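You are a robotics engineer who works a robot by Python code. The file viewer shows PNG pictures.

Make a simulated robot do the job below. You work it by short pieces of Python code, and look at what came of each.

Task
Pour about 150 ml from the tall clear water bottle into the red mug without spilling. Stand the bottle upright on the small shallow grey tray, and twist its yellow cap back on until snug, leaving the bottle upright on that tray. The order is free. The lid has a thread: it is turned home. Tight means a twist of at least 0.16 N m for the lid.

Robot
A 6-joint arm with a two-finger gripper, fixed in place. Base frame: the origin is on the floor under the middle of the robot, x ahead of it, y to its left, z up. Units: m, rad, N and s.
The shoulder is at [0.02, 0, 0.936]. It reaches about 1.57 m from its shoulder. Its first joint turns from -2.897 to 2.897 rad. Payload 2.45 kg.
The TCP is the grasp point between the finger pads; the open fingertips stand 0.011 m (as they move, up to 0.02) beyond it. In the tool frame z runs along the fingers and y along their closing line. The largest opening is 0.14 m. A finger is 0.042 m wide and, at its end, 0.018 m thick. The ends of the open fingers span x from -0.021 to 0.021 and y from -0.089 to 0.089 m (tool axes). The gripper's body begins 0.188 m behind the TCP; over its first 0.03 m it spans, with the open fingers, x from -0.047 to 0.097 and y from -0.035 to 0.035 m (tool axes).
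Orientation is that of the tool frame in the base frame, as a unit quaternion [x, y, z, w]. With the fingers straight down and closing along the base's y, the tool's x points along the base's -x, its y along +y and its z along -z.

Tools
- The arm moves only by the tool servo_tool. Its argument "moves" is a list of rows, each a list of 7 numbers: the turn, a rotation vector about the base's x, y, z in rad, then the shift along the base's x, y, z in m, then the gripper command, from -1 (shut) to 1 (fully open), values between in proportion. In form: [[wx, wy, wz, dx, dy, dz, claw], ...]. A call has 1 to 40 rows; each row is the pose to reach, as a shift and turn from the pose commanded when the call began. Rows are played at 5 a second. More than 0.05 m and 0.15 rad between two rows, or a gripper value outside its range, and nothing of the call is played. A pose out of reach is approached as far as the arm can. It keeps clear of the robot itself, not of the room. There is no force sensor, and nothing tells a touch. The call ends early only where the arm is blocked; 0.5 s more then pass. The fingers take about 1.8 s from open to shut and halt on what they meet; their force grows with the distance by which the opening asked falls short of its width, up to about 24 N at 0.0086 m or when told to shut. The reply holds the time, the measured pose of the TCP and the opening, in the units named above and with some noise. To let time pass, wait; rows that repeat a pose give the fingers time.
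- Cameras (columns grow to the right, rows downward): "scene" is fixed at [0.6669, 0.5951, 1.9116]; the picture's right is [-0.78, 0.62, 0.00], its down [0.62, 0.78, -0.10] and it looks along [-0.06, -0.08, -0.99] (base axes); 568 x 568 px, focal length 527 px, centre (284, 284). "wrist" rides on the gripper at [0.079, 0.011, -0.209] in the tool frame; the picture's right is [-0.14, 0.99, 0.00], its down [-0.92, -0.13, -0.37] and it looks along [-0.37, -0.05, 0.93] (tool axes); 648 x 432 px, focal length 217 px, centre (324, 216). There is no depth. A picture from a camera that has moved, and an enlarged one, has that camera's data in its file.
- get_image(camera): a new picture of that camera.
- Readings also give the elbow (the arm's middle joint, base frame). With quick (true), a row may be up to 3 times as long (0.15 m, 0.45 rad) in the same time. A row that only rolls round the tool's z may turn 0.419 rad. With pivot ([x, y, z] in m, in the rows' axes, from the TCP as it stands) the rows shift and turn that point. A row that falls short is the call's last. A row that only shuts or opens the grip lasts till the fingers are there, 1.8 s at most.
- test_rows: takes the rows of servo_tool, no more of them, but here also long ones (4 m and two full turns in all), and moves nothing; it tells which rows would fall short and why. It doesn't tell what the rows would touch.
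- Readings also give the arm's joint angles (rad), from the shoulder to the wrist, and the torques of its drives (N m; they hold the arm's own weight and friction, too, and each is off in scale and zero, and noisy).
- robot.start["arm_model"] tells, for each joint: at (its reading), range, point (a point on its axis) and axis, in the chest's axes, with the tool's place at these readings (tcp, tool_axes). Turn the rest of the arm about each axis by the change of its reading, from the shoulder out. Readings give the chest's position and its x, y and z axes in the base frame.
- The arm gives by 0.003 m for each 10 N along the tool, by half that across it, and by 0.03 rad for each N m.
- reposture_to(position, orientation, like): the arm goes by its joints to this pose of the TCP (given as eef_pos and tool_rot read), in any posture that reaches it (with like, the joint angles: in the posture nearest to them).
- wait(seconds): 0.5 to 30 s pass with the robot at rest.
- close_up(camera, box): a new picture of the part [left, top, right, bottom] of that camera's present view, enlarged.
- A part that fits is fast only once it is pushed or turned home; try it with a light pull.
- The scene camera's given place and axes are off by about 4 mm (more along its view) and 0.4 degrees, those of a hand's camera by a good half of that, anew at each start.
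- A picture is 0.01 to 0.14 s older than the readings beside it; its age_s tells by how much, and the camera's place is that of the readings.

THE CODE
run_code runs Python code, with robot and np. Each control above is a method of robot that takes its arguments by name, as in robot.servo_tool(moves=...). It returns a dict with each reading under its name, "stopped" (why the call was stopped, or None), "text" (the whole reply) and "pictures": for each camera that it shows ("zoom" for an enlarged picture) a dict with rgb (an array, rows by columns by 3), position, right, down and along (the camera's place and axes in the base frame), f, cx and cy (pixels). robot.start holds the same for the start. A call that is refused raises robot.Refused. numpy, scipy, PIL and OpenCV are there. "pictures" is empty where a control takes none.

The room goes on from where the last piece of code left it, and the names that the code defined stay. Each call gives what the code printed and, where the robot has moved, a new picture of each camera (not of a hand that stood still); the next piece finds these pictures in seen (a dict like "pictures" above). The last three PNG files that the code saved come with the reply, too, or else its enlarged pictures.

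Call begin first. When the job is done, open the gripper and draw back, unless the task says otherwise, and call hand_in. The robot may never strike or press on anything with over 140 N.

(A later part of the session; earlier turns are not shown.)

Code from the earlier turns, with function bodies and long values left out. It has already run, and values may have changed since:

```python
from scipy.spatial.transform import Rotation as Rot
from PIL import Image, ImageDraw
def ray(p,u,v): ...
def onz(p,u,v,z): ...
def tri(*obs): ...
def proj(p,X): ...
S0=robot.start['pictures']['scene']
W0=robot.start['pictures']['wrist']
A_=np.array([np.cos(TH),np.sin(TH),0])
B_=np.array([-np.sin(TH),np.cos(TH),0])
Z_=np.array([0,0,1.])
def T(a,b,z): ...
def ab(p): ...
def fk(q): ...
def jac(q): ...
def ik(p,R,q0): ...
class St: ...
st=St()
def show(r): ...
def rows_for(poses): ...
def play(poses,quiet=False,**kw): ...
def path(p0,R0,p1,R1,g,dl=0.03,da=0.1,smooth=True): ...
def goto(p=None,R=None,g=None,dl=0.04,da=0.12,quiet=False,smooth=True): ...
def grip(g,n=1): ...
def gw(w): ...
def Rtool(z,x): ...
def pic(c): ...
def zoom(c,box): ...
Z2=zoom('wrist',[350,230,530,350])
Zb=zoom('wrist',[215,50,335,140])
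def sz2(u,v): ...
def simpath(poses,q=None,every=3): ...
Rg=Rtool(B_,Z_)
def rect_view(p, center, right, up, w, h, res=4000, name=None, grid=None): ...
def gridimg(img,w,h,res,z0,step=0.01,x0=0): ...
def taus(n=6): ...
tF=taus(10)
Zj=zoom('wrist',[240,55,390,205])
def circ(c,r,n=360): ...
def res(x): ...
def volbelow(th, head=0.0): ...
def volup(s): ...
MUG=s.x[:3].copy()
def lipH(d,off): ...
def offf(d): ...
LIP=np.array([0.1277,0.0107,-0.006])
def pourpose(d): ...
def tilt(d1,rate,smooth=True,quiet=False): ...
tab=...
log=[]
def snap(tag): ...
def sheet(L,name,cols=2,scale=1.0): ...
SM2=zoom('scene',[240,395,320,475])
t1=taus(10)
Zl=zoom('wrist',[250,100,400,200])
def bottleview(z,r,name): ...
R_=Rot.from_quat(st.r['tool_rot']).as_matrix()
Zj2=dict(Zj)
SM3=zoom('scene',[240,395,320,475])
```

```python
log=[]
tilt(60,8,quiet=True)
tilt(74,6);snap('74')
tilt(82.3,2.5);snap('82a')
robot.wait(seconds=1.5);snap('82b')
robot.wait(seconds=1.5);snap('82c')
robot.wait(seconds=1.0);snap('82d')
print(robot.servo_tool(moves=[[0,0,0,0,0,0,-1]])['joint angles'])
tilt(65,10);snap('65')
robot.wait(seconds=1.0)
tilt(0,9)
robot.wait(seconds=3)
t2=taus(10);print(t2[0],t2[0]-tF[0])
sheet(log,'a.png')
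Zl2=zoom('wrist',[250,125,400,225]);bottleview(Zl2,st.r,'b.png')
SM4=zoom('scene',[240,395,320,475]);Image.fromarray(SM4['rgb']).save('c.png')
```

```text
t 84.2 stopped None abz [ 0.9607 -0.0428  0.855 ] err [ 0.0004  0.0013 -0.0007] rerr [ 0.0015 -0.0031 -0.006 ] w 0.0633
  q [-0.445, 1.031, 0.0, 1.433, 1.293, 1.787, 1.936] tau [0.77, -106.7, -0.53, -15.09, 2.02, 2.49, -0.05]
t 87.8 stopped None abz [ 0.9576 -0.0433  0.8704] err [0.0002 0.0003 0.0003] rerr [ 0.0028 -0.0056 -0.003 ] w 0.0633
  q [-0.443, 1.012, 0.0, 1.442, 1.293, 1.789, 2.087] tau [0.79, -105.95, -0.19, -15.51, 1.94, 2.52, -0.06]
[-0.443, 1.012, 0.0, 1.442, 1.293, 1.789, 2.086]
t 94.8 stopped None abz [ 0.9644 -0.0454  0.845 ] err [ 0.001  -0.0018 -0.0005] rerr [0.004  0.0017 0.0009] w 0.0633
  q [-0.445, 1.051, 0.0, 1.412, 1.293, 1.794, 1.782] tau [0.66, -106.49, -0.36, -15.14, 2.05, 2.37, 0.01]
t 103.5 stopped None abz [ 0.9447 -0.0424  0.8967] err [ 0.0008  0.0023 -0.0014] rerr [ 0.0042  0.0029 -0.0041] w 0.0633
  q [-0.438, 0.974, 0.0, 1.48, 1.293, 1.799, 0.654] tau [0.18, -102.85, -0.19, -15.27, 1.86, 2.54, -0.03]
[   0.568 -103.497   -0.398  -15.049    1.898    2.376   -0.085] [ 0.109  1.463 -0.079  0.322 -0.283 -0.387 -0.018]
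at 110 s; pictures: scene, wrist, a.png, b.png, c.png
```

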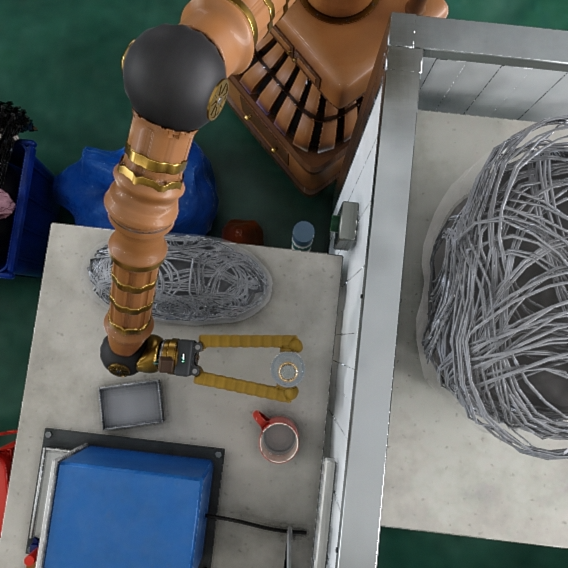

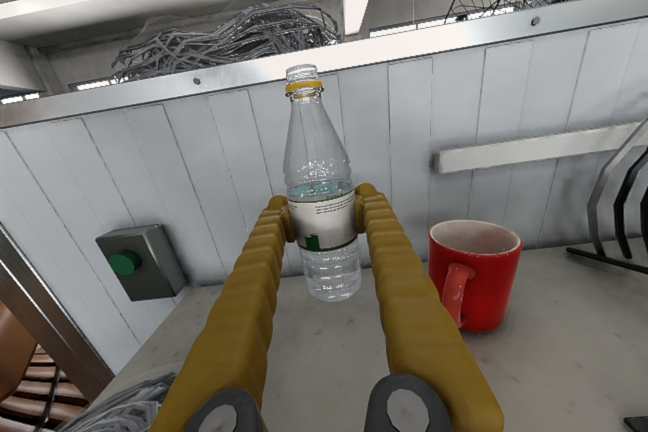

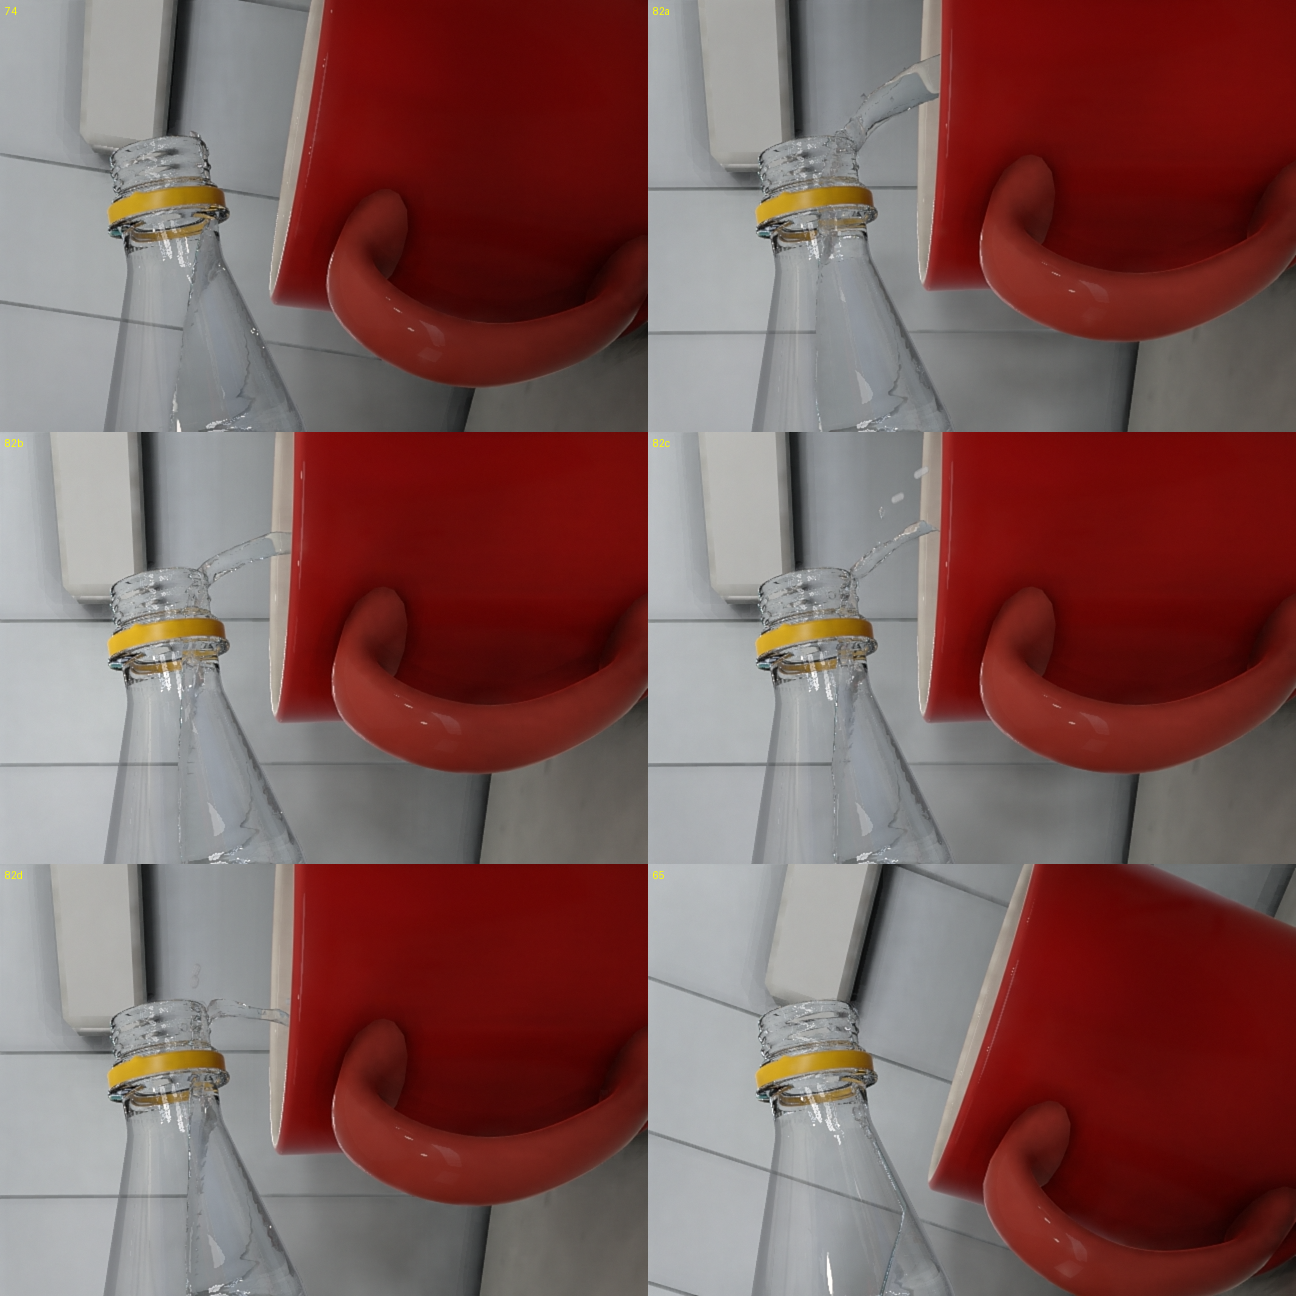

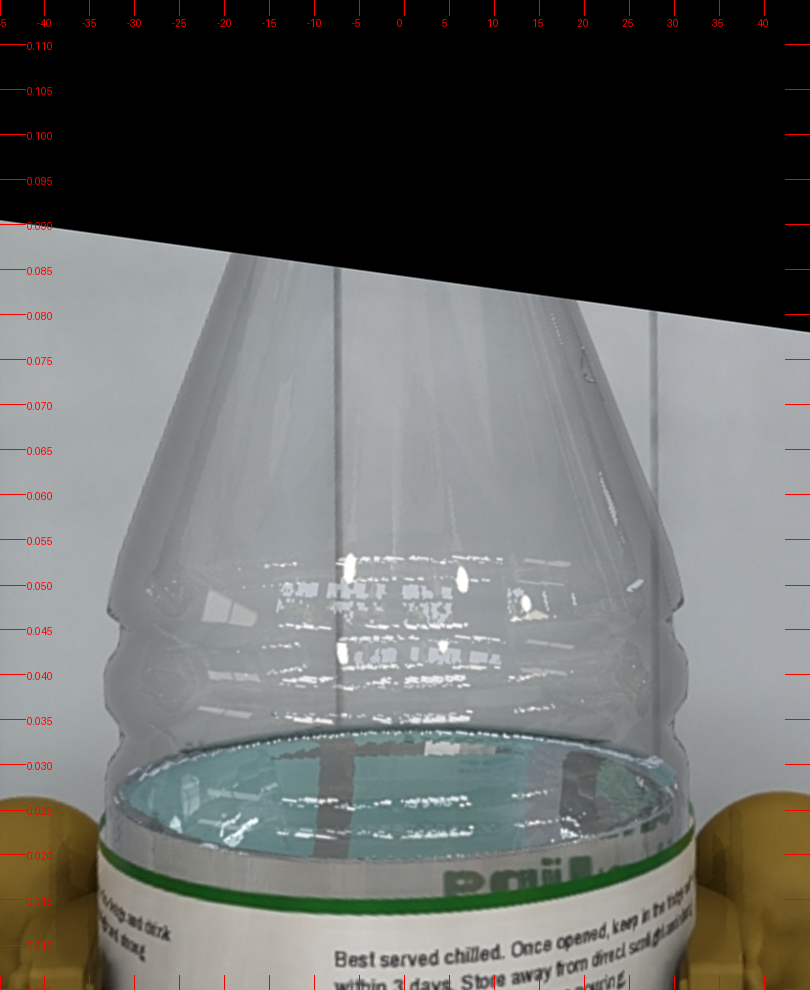

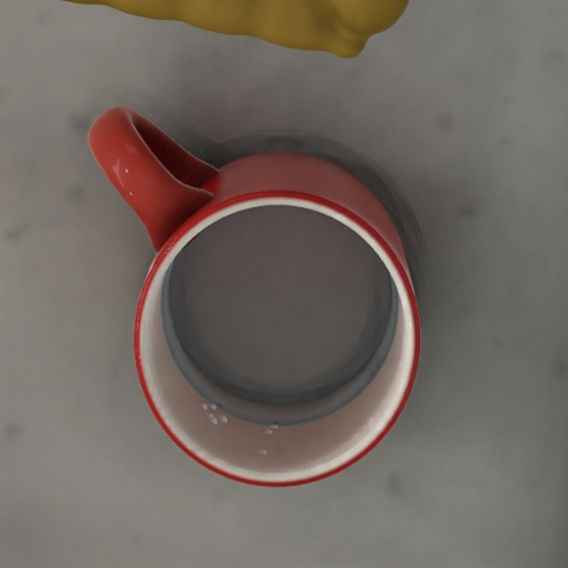

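```python
log=[]
tilt(65,8,quiet=True)
tilt(79,5,quiet=True);snap('79')
tilt(82.6,2);snap('82a')
robot.wait(seconds=1.0);snap('82b')
robot.wait(seconds=1.0);snap('82c')
tilt(65,10)
robot.wait(seconds=1.0)
tilt(0,9)
robot.wait(seconds=3)
t3=taus(12);print(t3[0],t3[0]-tF[0])
sheet(log,'a.png')
Zl3=zoom('wrist',[250,125,400,225])
for k in ('position','right','down','along'):Zl3[k]=Zl[k]
Rl=np.stack([Zl['right'],Zl['down'],Zl['along']],1)
# same frame as the first reading
def bottleview2(z,name):
    Rc=np.stack([z['right'],z['down'],z['along']],1)
    Rct=np.stack([W0['right'],W0['down'],W0['along']],1);R0=Rot.from_quat(robot.start['tool_rot']).as_matrix()
    Rct=R0.T@Rct
    zz=dict(z);zz['position']=np.array([0.0803,0.0131,-0.2112]);zz['right'],zz['down'],zz['along']=Rct.T
    gridimg(rect_view(zz,np.array([0.06,0,-0.006]),np.array([0,1.,0]),np.array([1.,0,0]),0.09,0.11,7000),0.09,0.11,7000,0.06,step=0.005).save(name)
bottleview2(Zl3,'b1.png');bottleview2(Zj,'b0.png')
im=Image.new('RGB',(1260,770));im.paste(Image.open('b0.png'),(0,0));im.paste(Image.open('b1.png'),(630,0));im.save('b.png')
SM5=zoom('scene',[240,395,320,475]);Image.fromarray(SM5['rgb']).save('c.png')
```

```text
t 123.4 stopped None abz [ 0.9587 -0.0437  0.8706] err [ 0.0013  0.0009 -0.0002] rerr [ 0.0045 -0.0009 -0.0033] w 0.0633
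  q [-0.443, 1.014, 0.0, 1.442, 1.297, 1.791, 2.093] tau [0.09, -105.22, -0.06, -14.16, 1.97, 2.28, 0.05]
t 128.0 stopped None abz [ 0.963  -0.044   0.8458] err [-0.0009 -0.0018  0.0003] rerr [ 0.0026 -0.0019  0.0001] w 0.0633
  q [-0.445, 1.049, 0.0, 1.415, 1.293, 1.791, 1.78] tau [0.35, -105.85, -0.17, -14.4, 1.98, 2.39, -0.13]
t 136.4 stopped None abz [ 0.9445 -0.0431  0.8964] err [ 0.0011  0.0017 -0.0017] rerr [0.0024 0.0021 0.0004] w 0.0633
  q [-0.438, 0.972, 0.0, 1.48, 1.292, 1.798, 0.656] tau [0.37, -104.0, -0.45, -15.41, 1.81, 2.25, -0.05]
[   0.3758 -103.3992   -0.2108  -15.0033    1.8983    2.3542   -0.0792] [-0.0832  1.5608  0.1082  0.3677 -0.2827 -0.4088 -0.0122]
at 143 s; pictures: scene, wrist, b0.png, b.png, c.png
```

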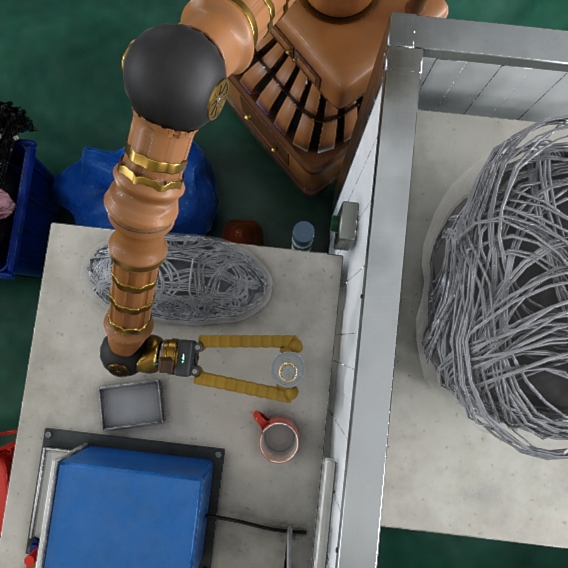

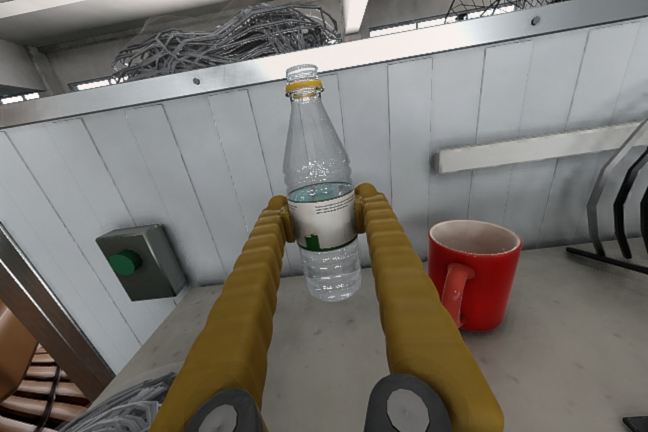

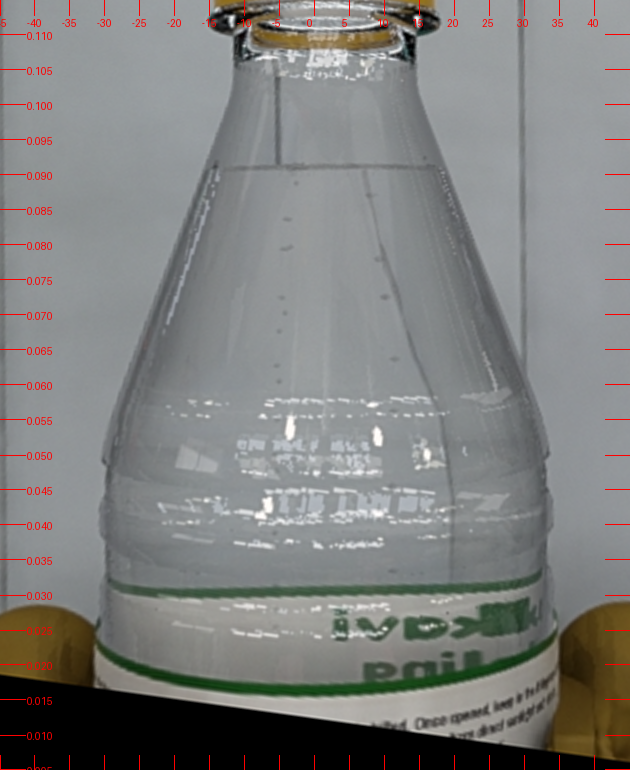

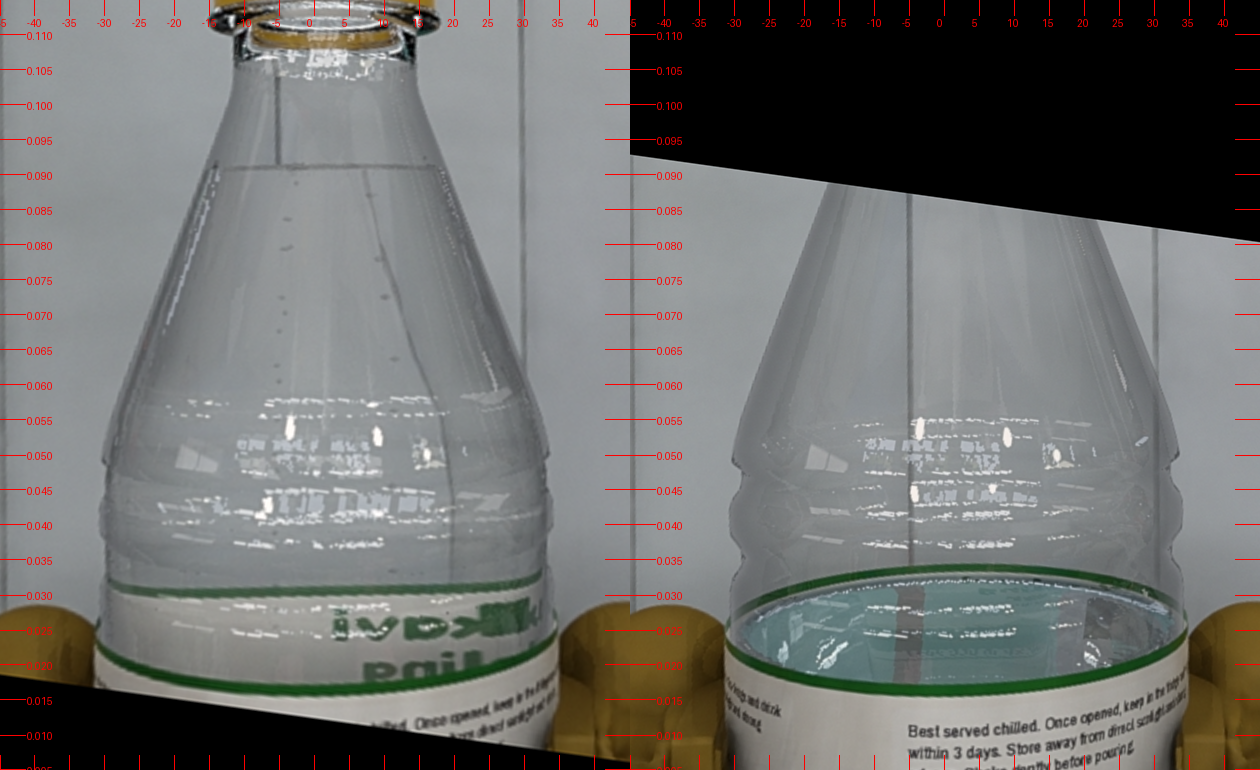

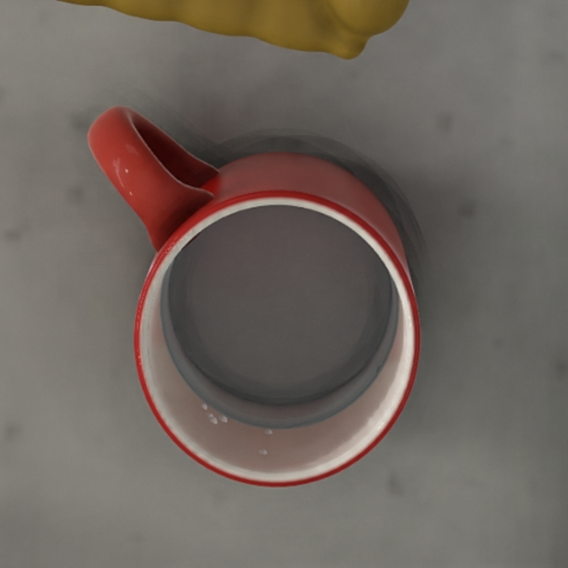

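```python
goto(T(0.9425,-0.20,0.93),dl=0.02)
Rt=Rtool(A_+B_,Z_)
goto(T(1.02,-0.40,0.93),Rt,dl=0.02,da=0.06)
Zn=zoom('wrist',[220,220,460,400])
St1=zoom('scene',[70,330,200,460])
```

```text
t 145.9 stopped None abz [ 0.9428 -0.1993  0.9292] err [-0.0003  0.0006 -0.0008] rerr [ 0.0018  0.0008 -0.0028] w 0.0633
  q [-0.298, 1.012, 0.0, 1.3, 1.222, 1.932, 0.764] tau [0.05, -107.57, -0.83, -16.85, 2.09, 2.15, -0.14]
t 150.2 stopped None abz [ 1.0215 -0.3997  0.9301] err [0.0008 0.0013 0.0001] rerr [-0.     -0.     -0.0002] w 0.0633
  q [-0.133, 0.937, 0.0, 1.485, 1.663, 1.492, 0.714] tau [0.86, -103.51, -0.71, -16.61, 2.14, 2.18, -0.04]
at 150 s; pictures: scene, wrist, 163_zoom.png, 164_zoom.png
```

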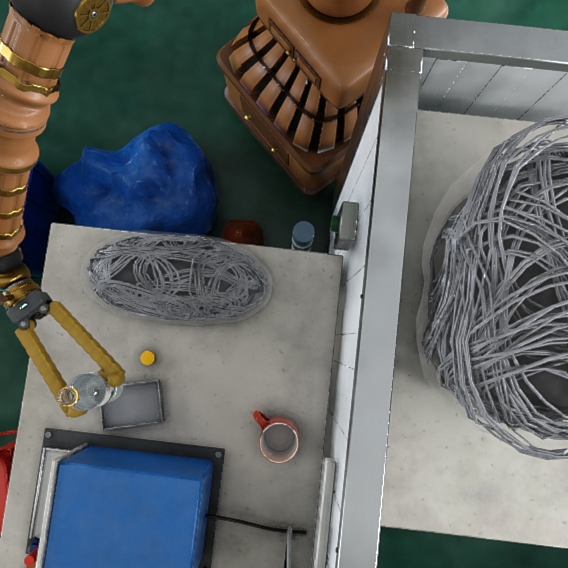

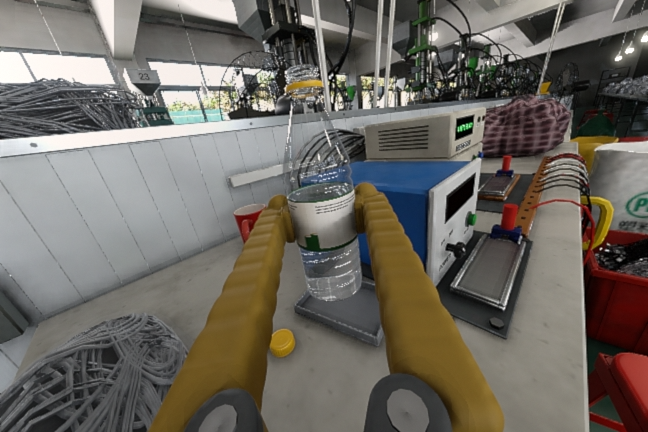

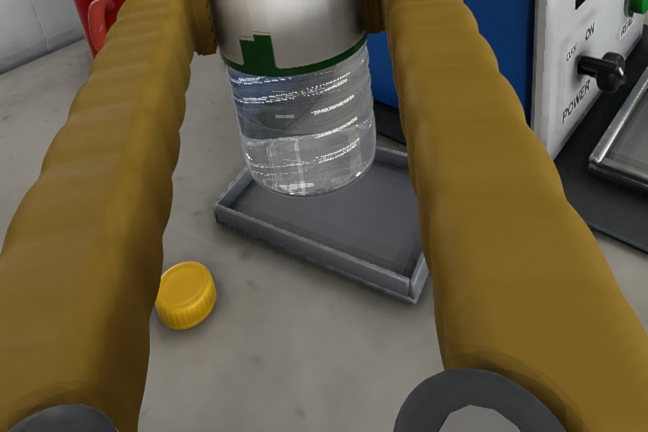

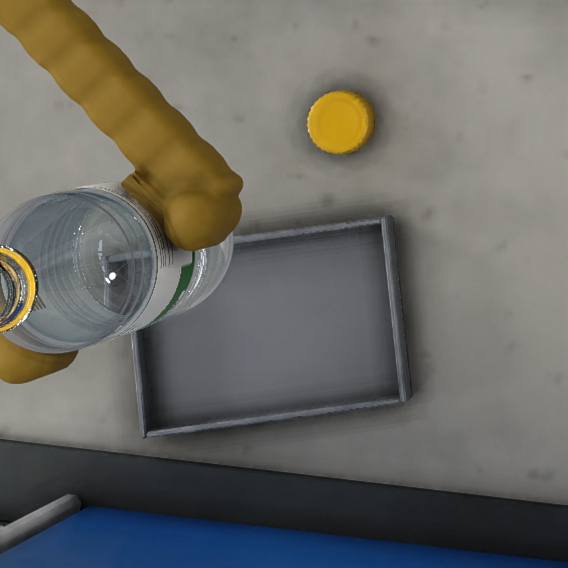

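```python
items=dict(cap=((St1,339,122),(Z2,71,111),(Zb,464,244),(Zn,184,286)),
tr1=((S0,*sz2(116,275)),(Zb,275,44),(Zn,414,281)),
tr2=((St1,386,216),(Zb,391,323),(Zn,214,204)))
for n,o in items.items():
    x,e=tri(*o);print(n,x,ab(x),e)
for z in (0.762,0.767,0.772):
    c=np.array([ab(onz(Zb,*uv,z)) for uv in [(275,44),(391,323),(236,392),(110,127)]]);print(z,c.mean(0),c[:,:2].ravel())
    c=np.array([ab(onz(S0,*sz2(*uv),z)) for uv in [(116,275),(360,241),(377,412),(132,447)]]);print(z,c.mean(0),c[:,:2].ravel())
```

```text
cap [0.9237 0.4441 0.7635] [ 0.963  -0.3509  0.7635] [0.0021, 0.0017, 0.0024, 0.0015]
tr1 [1.0439 0.431  0.77  ] [ 1.0375 -0.4461  0.77  ] [0.0019, 0.0025, 0.0019]
tr2 [0.9327 0.4965 0.7696] [ 1.0068 -0.3208  0.7696] [0.0012, 0.0025, 0.0019]
0.762 [ 1.0653 -0.3746  0.762 ] [ 1.0367 -0.4492  1.0054 -0.3219  1.094  -0.3002  1.1251 -0.427 ]
0.762 [ 1.0672 -0.3735  0.762 ] [ 1.0391 -0.4469  1.008  -0.3206  1.0952 -0.3003  1.1265 -0.4261]
0.767 [ 1.0641 -0.3738  0.767 ] [ 1.0357 -0.4478  1.0047 -0.3215  1.0925 -0.3     1.1234 -0.4257]
0.767 [ 1.0664 -0.3721  0.767 ] [ 1.0385 -0.4452  1.0075 -0.3195  1.0943 -0.2993  1.1255 -0.4245]
0.772 [ 1.0629 -0.373   0.772 ] [ 1.0348 -0.4463  1.004  -0.3212  1.0911 -0.2998  1.1217 -0.4245]
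0.772 [ 1.0657 -0.3708  0.772 ] [ 1.0378 -0.4436  1.007  -0.3184  1.0934 -0.2982  1.1245 -0.4229]
at 150 s; pictures: none, as the robot has not moved
```

```python
PB=T(1.064,-0.373,0)
pt=PB+Rt@np.array([0,0,0.006])
goto(pt+Z_*0.90,dl=0.015)
goto(pt+Z_*0.862,dl=0.012)
Zo=zoom('wrist',[250,230,430,350])
b0=taus(4)[0];print(b0)
for z in np.arange(0.858,0.8435,-0.0015):
    play([(pt+Z_*z,Rt,-1)]*2,quiet=True)
    t=taus(2)[0];print(round(z,4),st.r['eef_pos'][2],t-b0)
    if t[5]-b0[5]<-0.7:break
```

```text
t 152.0 stopped None abz [ 1.0676 -0.3687  0.901 ] err [-0.0005 -0.0004  0.001 ] rerr [ 0.002  -0.004   0.0018] w 0.0633
  q [-0.185, 0.99, 0.0, 1.429, 1.703, 1.457, 0.714] tau [0.27, -107.07, -0.08, -16.84, 2.14, 2.24, -0.05]
t 153.5 stopped None abz [ 1.0689 -0.369   0.8605] err [ 0.0006  0.0003 -0.0015] rerr [ 0.001  -0.001  -0.0012] w 0.0633
  q [-0.185, 1.03, 0.0, 1.422, 1.707, 1.461, 0.679] tau [0.49, -108.38, -0.04, -16.76, 1.9, 2.23, -0.04]
[   0.315  -107.7925   -0.81    -16.17      2.0625    2.305    -0.085 ]
0.858 0.8569 [ 0.205  -0.4275  0.58   -0.34   -0.0425  0.06    0.035 ]
0.8565 0.8554 [ 0.31   -0.1675  0.82   -0.57   -0.1225  0.045  -0.025 ]
0.855 0.8539 [ 0.26   -0.4075  0.555   0.19   -0.0625  0.05    0.05  ]
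0.8535 0.8536 [ 0.19   -0.3925  0.725   0.465  -0.0925  0.025  -0.055 ]
0.852 0.8515 [ 0.035  -0.9225  0.485   0.41   -0.0975 -0.065   0.055 ]
0.8505 0.8487 [-0.01   -0.3375  0.8     0.105  -0.0925  0.035   0.035 ]
0.849 0.8485 [-0.025   2.3575  0.56    1.125  -0.6475 -0.67    0.015 ]
0.8475 0.8484 [ 0.035   9.2425  0.19    2.945  -1.5725 -2.13   -0.065 ]
at 164 s; pictures: scene, wrist, 168_zoom.png
```

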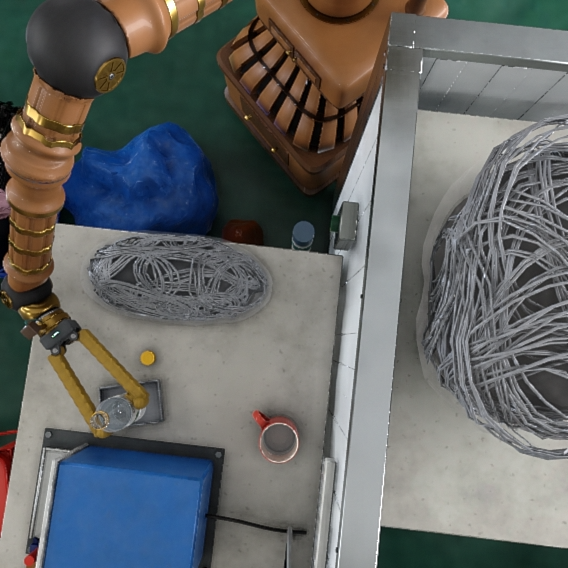

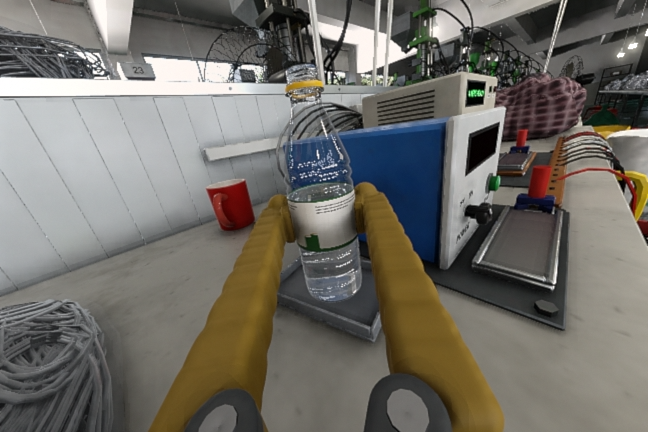

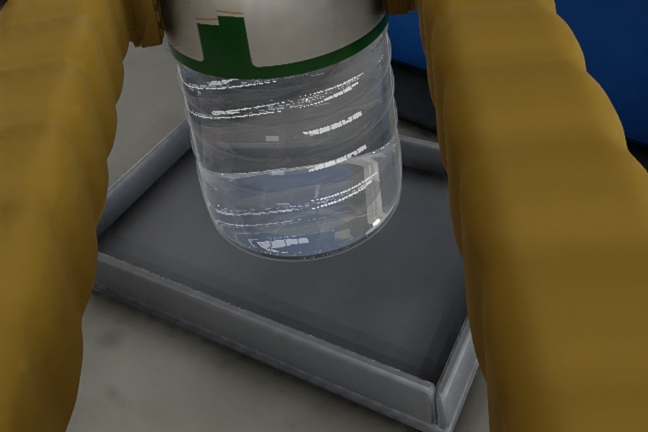

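```python
play([(pt+Z_*0.8486,Rt,-1)]*2)
play([(st.p,st.R,gw(w)) for w in [0.05,0.054,0.058,0.061,0.064,0.067,0.07,0.075,0.08,0.085,0.088,0.088,0.088,0.088]])
Zp=zoom('wrist',[240,55,390,205])
goto(st.p-Rt[:,2]*0.09,dl=0.015)
Zq=zoom('wrist',[260,70,380,150])
```

```text
t 164.4 stopped None abz [ 1.0681 -0.3688  0.8485] err [-0.0001 -0.0001 -0.0001] rerr [0.002  0.     0.0018] w 0.0633
  q [-0.187, 1.044, 0.0, 1.421, 1.709, 1.463, 0.67] tau [0.86, -100.99, -0.75, -14.62, 1.07, 0.77, -0.15]
t 168.4 stopped None abz [ 1.0685 -0.3686  0.8475] err [ 0.0001  0.0003 -0.0011] rerr [ 0.002   0.004  -0.0022] w 0.0873
  q [-0.187, 1.044, 0.0, 1.422, 1.709, 1.463, 0.67] tau [0.25, -103.78, -0.64, -14.52, 1.02, 1.26, -0.03]
t 170.8 stopped None abz [ 1.0054 -0.4335  0.8481] err [ 0.0014 -0.0002 -0.0005] rerr [ 0.001   0.003  -0.0012] w 0.0873
  q [-0.098, 1.033, 0.0, 1.45, 1.641, 1.518, 0.66] tau [0.16, -102.41, 0.45, -14.71, 1.07, 1.15, -0.03]
at 171 s; pictures: scene, wrist, 200_zoom.png, 202_zoom.png
```

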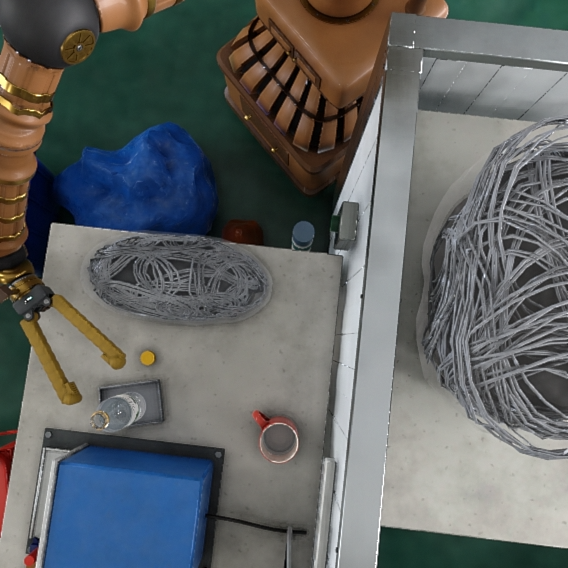

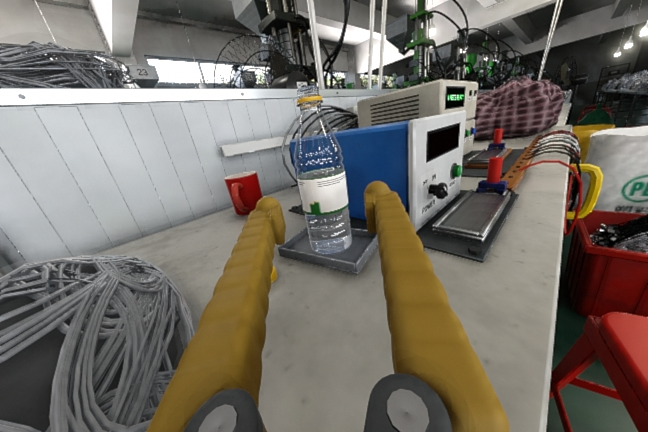

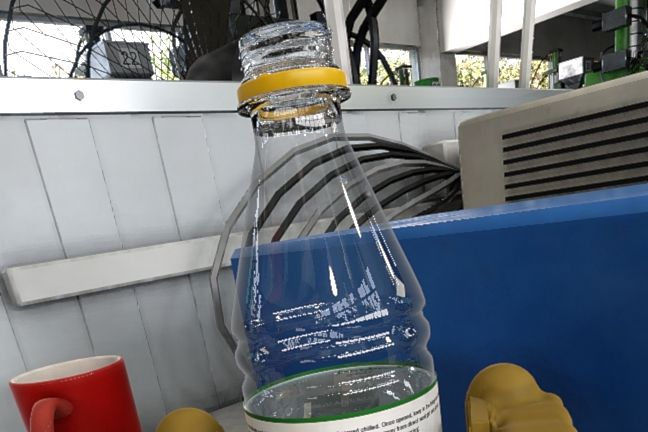

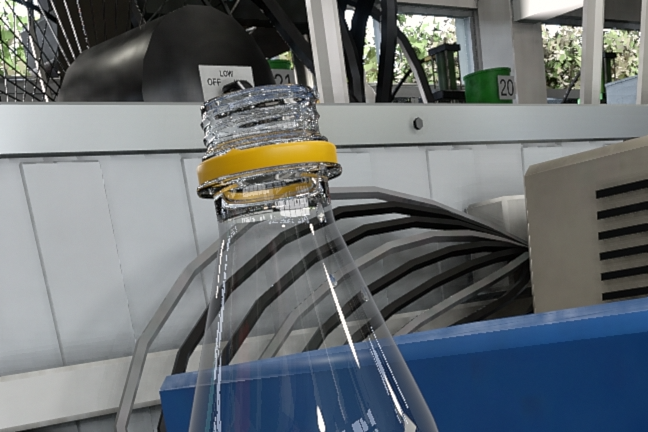

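```python
goto(T(0.98,-0.46,1.10),dl=0.04)
def Rdown(yaw):  # yaw of the camera side, degrees from -a, counter-clockwise seen from above
    return Rot.from_rotvec(Z_*np.radians(yaw)).as_matrix()@Rtool(-Z_,-A_)
Ra=Rtool(-Z_,A_+B_)
P=path(st.p,st.R,T(1.0,-0.40,1.10),Ra,st.g,smooth=False)
q=simpath(P,every=5)
print(Rot.from_matrix(Rdown(0)@Ra.T).as_rotvec())
q=simpath(path(T(1.0,-0.40,1.10),Ra,T(1.0,-0.37,1.10),Rdown(0),st.g,smooth=False),q,every=8)
```

```text
t 173.3 stopped None abz [ 0.9804 -0.4622  1.0996] err [ 0.0018 -0.0012 -0.0004] rerr [-0.      0.004  -0.0042] w 0.0873
  q [-0.059, 0.791, 0.0, 1.428, 1.6, 1.531, 0.925] tau [0.67, -94.72, -0.08, -18.3, 1.53, 1.03, -0.14]
0 [-0.065   0.766   0.      1.4138  1.52    1.4713  0.9671] 0.0 elbow [ 0.4001 -0.3613  1.4066] wrist [ 0.756  -0.6814  1.1314]
5 [-0.1358  0.6706  0.      1.3121  1.0546  1.2488  1.2822] 0.0 elbow [ 0.3865 -0.3041  1.4539] wrist [ 0.7993 -0.6256  1.2778]
10 [-0.2675  0.6573  0.      1.1423  0.5013  1.2492  1.6872] 0.0 elbow [ 0.4154 -0.2491  1.4602] wrist [ 0.8871 -0.5254  1.3822]
15 [-0.4243  0.7394  0.      0.9189 -0.0001  1.4832  1.983 ] 0.0 elbow [ 0.4859 -0.1986  1.4202] wrist [ 1.   -0.4   1.42]
[0.     0.     2.3562]
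0 [-0.4254  0.7385  0.      0.9207 -0.0001  1.4824  1.8859] 0.0 elbow [ 0.4856 -0.1979  1.4207] wrist [ 1.     -0.3987  1.42  ]
8 [-0.4342  0.7311  0.      0.9348 -0.0001  1.4757  1.1093] 0.0 elbow [ 0.4839 -0.1925  1.4244] wrist [ 1.     -0.3888  1.42  ]
16 [-0.443   0.7241  0.      0.9482 -0.0001  1.4693  0.3328] 0.0 elbow [ 0.4822 -0.1871  1.4279] wrist [ 1.     -0.3788  1.42  ]
23 [-0.4508  0.7182  0.      0.9594 -0.0001  1.464  -0.3466] 0.0 elbow [ 0.4808 -0.1825  1.4309] wrist [ 1.   -0.37  1.42]
at 173 s; pictures: scene, wrist
```

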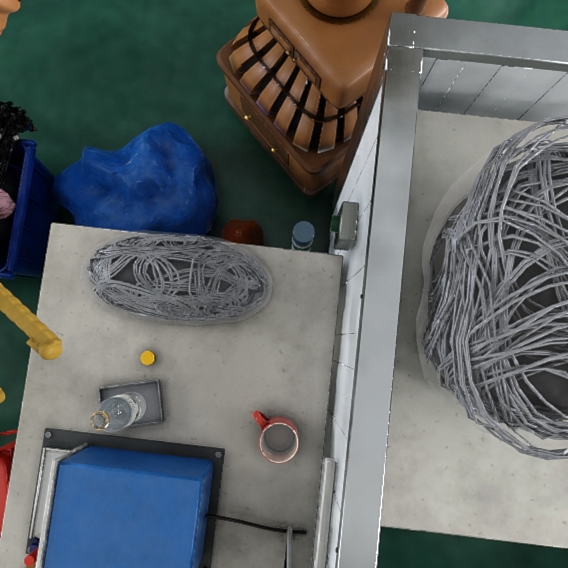

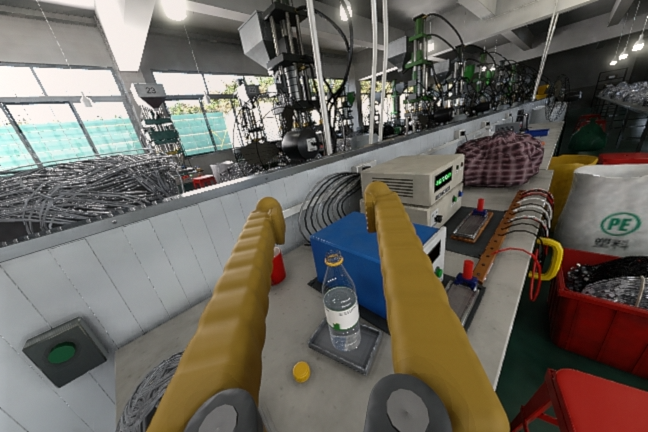

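```python
Sb0=zoom('scene',[75,365,175,445])
goto(T(1.0,-0.40,1.10),Ra)
goto(T(1.064,-0.373,1.06),Ra)
goto(T(1.064,-0.373,1.015),Ra,dl=0.02)
views=[]
def roll_to(yaw0,yaw1,p=None,step=0.13,quiet=True):
    n=int(np.ceil(abs(np.radians(yaw1-yaw0))/step));p=st.p if p is None else p
    return play([(p,Rdown(yaw0+(yaw1-yaw0)*k/n),st.g) for k in range(1,n+1)],quiet)
y=-135
for y1 in (-135,-45,45,135):
    if y1!=y: roll_to(y,y1,quiet=False);y=y1
    robot.wait(seconds=0.5)
    z=zoom('wrist',[270,165,378,237]);views.append((str(y1),z))
sheet(views,'a.png')
```

```text
t 177.7 stopped None abz [ 1.0003 -0.4003  1.101 ] err [ 0.0004 -0.      0.001 ] rerr [ 0.0014 -0.0014 -0.0009] w 0.0873
  q [-0.424, 0.738, 0.0, 0.92, 0.0, 1.482, 1.984] tau [1.2, -92.83, -0.59, -19.71, 0.07, -0.26, -0.13]
t 178.9 stopped None abz [ 1.065  -0.3743  1.0595] err [ 0.0016 -0.0002 -0.0005] rerr [ 0.     -0.     -0.0009] w 0.0873
  q [-0.469, 0.853, 0.0, 0.77, -0.002, 1.518, 2.028] tau [0.67, -100.52, -0.02, -20.06, 0.03, 0.06, -0.13]
t 180.1 stopped None abz [ 1.0652 -0.3725  1.0147] err [ 0.0004  0.0012 -0.0003] rerr [ 0.0028  0.     -0.0009] w 0.0873
  q [-0.468, 0.853, 0.0, 0.852, 0.0, 1.436, 2.026] tau [0.3, -102.17, -0.88, -20.5, 0.04, -0.18, -0.02]
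t 183.5 stopped None abz [ 1.0648 -0.373   1.015 ] err [0.0005 0.0006 0.    ] rerr [0.004  0.     0.0018] w 0.0873
  q [-0.468, 0.85, 0.0, 0.857, 0.003, 1.433, 0.454] tau [0.53, -101.99, -1.04, -20.23, 0.07, -0.06, 0.05]
t 186.9 stopped None abz [ 1.0651 -0.3739  1.015 ] err [0.0014 0.0001 0.    ] rerr [0.0014 0.0014 0.0048] w 0.0873
  q [-0.468, 0.852, 0.0, 0.852, 0.0, 1.436, -1.119] tau [0.86, -101.24, 0.09, -19.84, 0.0, -0.14, 0.04]
t 190.4 stopped None abz [ 1.065  -0.3725  1.0137] err [ 0.0003  0.001  -0.0013] rerr [0.002  0.     0.0038] w 0.0873
  q [-0.468, 0.852, 0.0, 0.853, 0.002, 1.436, -2.688] tau [-0.23, -99.24, -0.32, -19.51, 0.05, -0.24, -0.04]
at 191 s; pictures: scene, wrist, a.png
```

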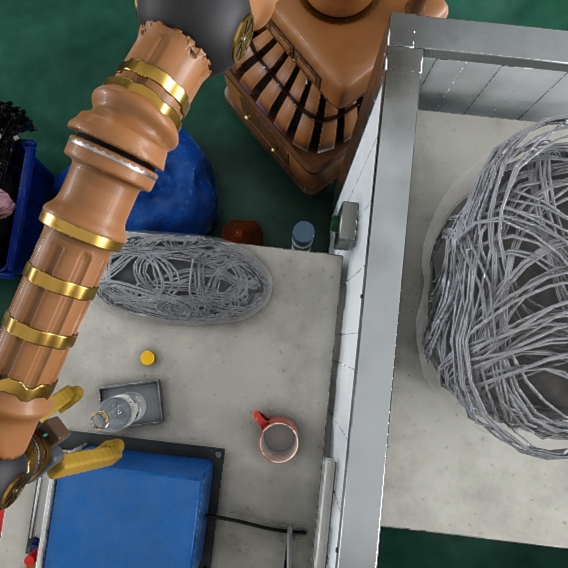

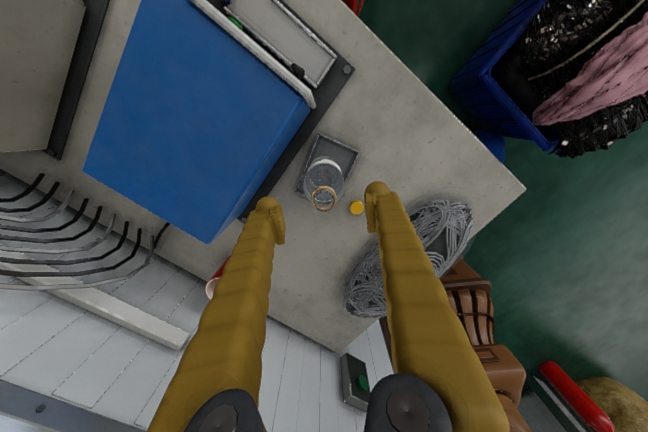

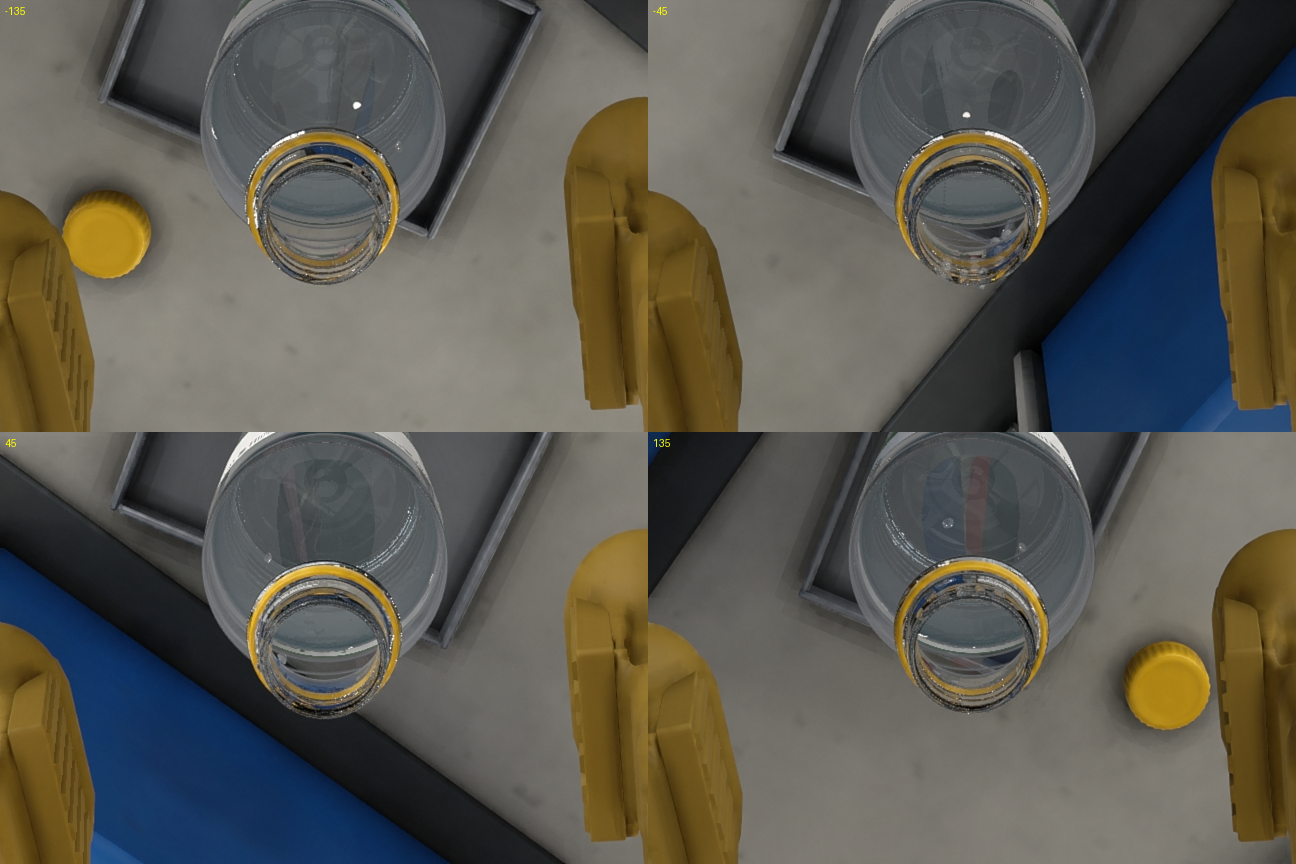

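```python
mo=[(325,227),(326,228),(326,229),(324,224)]
x,e=tri(*[(v[1],*m) for v,m in zip(views,mo)]);print('mouth',ab(x),e)
x,e=tri((views[0][1],107,240),(views[3][1],519,259));print('cap',ab(x),e)
for v,m in zip(views,mo):print(ab(onz(v[1],*m,0.976)))
roll_to(135,0)
goto(T(0.963,-0.351,1.015),g=gw(0.055))
goto(T(0.963,-0.351,0.83),dl=0.03)
Zc1=zoom('wrist',[270,155,378,227])
print(ab(onz(Zc1,324,216,0.765)))
```

```text
mouth [ 1.0659 -0.3749  0.9812] [0.0016, 0.0006, 0.0006, 0.0006]
cap [ 0.9664 -0.3561  0.7907] [0.0006, 0.0006]
[ 1.0653 -0.3774  0.976 ]
[ 1.0668 -0.3756  0.976 ]
[ 1.0667 -0.3736  0.976 ]
[ 1.0646 -0.373   0.976 ]
t 196.3 stopped None abz [ 0.9631 -0.3508  1.0137] err [-0.0001  0.0002 -0.0013] rerr [0.0003 0.0045 0.0017] w 0.0544
  q [-0.456, 0.668, 0.0, 1.213, 0.003, 1.264, -0.342] tau [0.31, -88.81, -0.19, -19.98, -0.07, -0.07, 0.08]
t 198.8 stopped None abz [ 0.9636 -0.3504  0.8287] err [ 0.      0.0008 -0.0013] rerr [-0.0005  0.0063  0.0017] w 0.0544
  q [-0.456, 0.768, 0.0, 1.375, 0.003, 1.004, -0.344] tau [0.9, -93.41, 0.21, -18.33, 0.11, -0.07, -0.1]
[ 0.9602 -0.3513  0.765 ]
at 199 s; pictures: scene, wrist, 225_zoom.png
```

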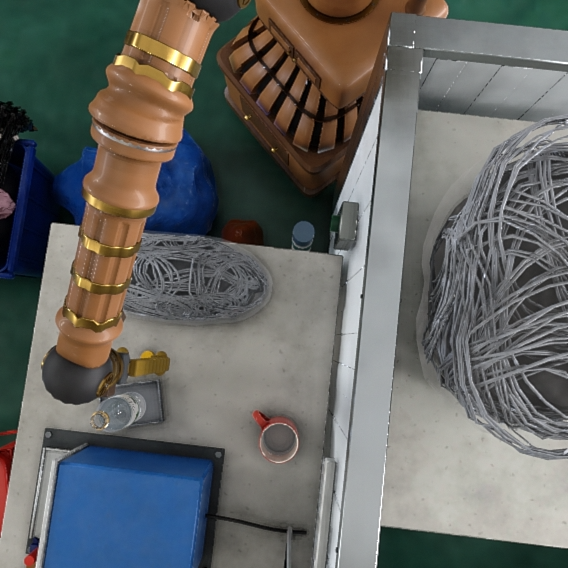

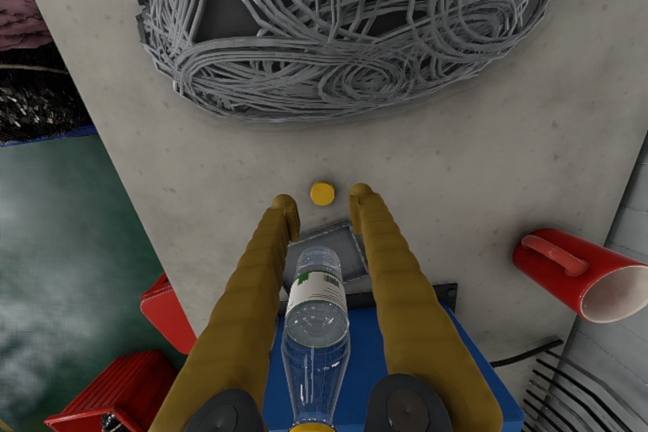

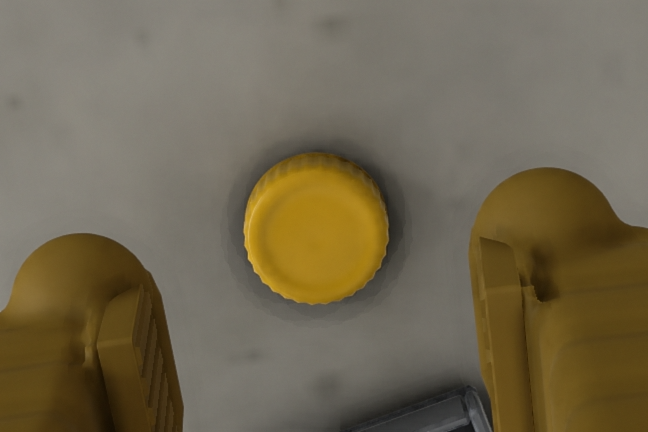

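```python
print(ab(onz(Zc1,316,236,0.765)))
goto(T(0.963,-0.351,0.805),g=gw(0.044),dl=0.015)
grip(gw(0.044),3)
Zc2=zoom('wrist',[270,165,378,237])
```

```text
[ 0.9644 -0.3537  0.765 ]
t 199.8 stopped None abz [ 0.9638 -0.3522  0.8045] err [ 0.0014 -0.0003 -0.0005] rerr [-0.0005  0.0063  0.0017] w 0.0436
  q [-0.456, 0.785, 0.0, 1.388, 0.003, 0.974, -0.344] tau [0.29, -94.3, -0.15, -17.39, -0.01, -0.09, -0.07]
t 200.5 stopped None abz [ 0.9637 -0.3521  0.8046] err [ 0.0013 -0.0003 -0.0004] rerr [-0.0005  0.0063  0.0017] w 0.0436
  q [-0.456, 0.785, 0.0, 1.389, 0.003, 0.974, -0.344] tau [0.1, -93.96, 0.4, -18.04, -0.01, -0.12, -0.12]
at 201 s; pictures: scene, wrist, 229_zoom.png
```

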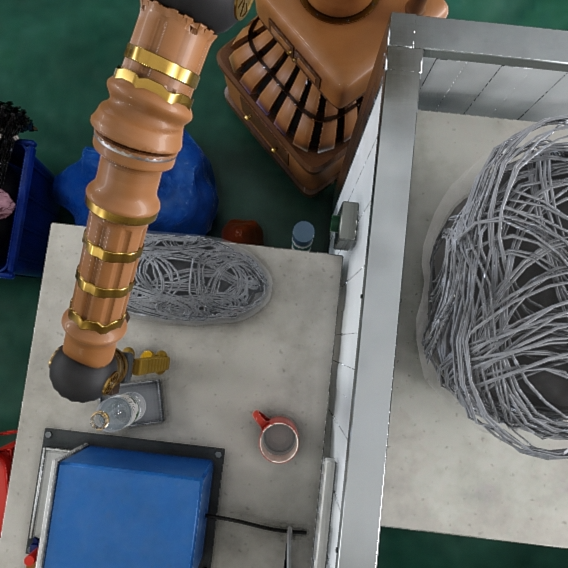

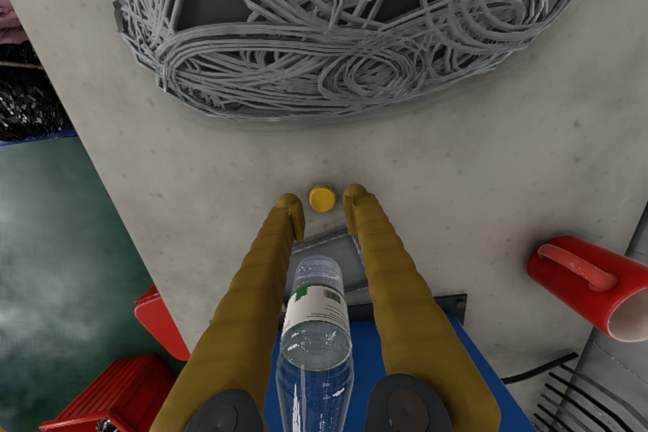

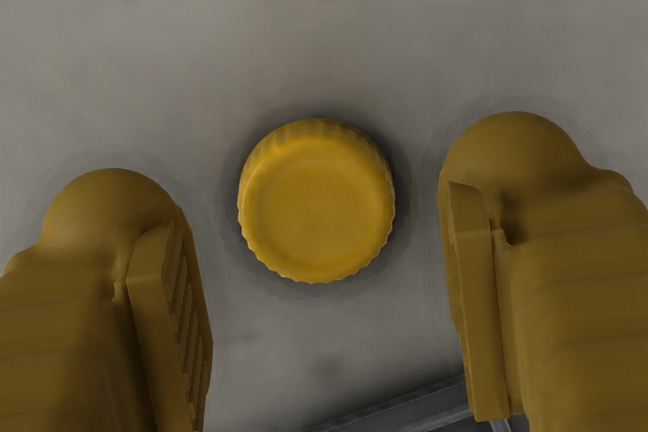

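```python
pc=T(0.9588,-0.3522,0)
goto(pc+Z_*0.805)
Zc3=zoom('wrist',[270,165,378,237])
goto(pc+Z_*0.784,dl=0.008)
b0=taus(4)[0];print(b0)
for z in np.arange(0.782,0.765,-0.001):
    play([(pc+Z_*z,st.R,st.g)]*2,quiet=True)
    t=taus(2)[0];print(round(z,4),st.r['eef_pos'][2],t-b0)
    if t[1]-b0[1]>2.5:break
Zc4=zoom('wrist',[270,175,378,247])
```

```text
t 201.0 stopped None abz [ 0.9604 -0.3523  0.8052] err [0.0012 0.0011 0.0002] rerr [-0.0005  0.0063  0.0017] w 0.0436
  q [-0.454, 0.78, 0.0, 1.398, 0.003, 0.967, -0.347] tau [0.48, -93.12, -0.4, -17.91, 0.02, 0.19, -0.17]
t 202.2 stopped None abz [ 0.9595 -0.3534  0.7847] err [ 0.0014 -0.0003  0.0007] rerr [-0.0005  0.0063  0.0017] w 0.0436
  q [-0.454, 0.796, 0.0, 1.407, 0.003, 0.942, -0.346] tau [0.9, -94.71, -0.19, -17.24, -0.04, 0.04, -0.13]
[  0.1875 -94.35    -0.1275 -17.405    0.035   -0.0775  -0.0725]
0.782 0.783 [ 0.1975 -0.27   -0.5975  0.24   -0.03    0.0125 -0.0325]
0.781 0.7812 [-0.2225  0.205  -0.2925 -0.09    0.     -0.0325 -0.0025]
0.78 0.7798 [ 0.6925  0.28   -0.0575  0.17   -0.04    0.0425  0.0625]
0.779 0.7795 [ 0.2475  0.985  -0.1875  0.37   -0.055  -0.2025  0.0425]
0.778 0.7794 [ 0.2925  4.485   0.0375  0.215  -0.115  -0.4625 -0.0725]
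at 209 s; pictures: scene, wrist, 232_zoom.png, 253_zoom.png
```

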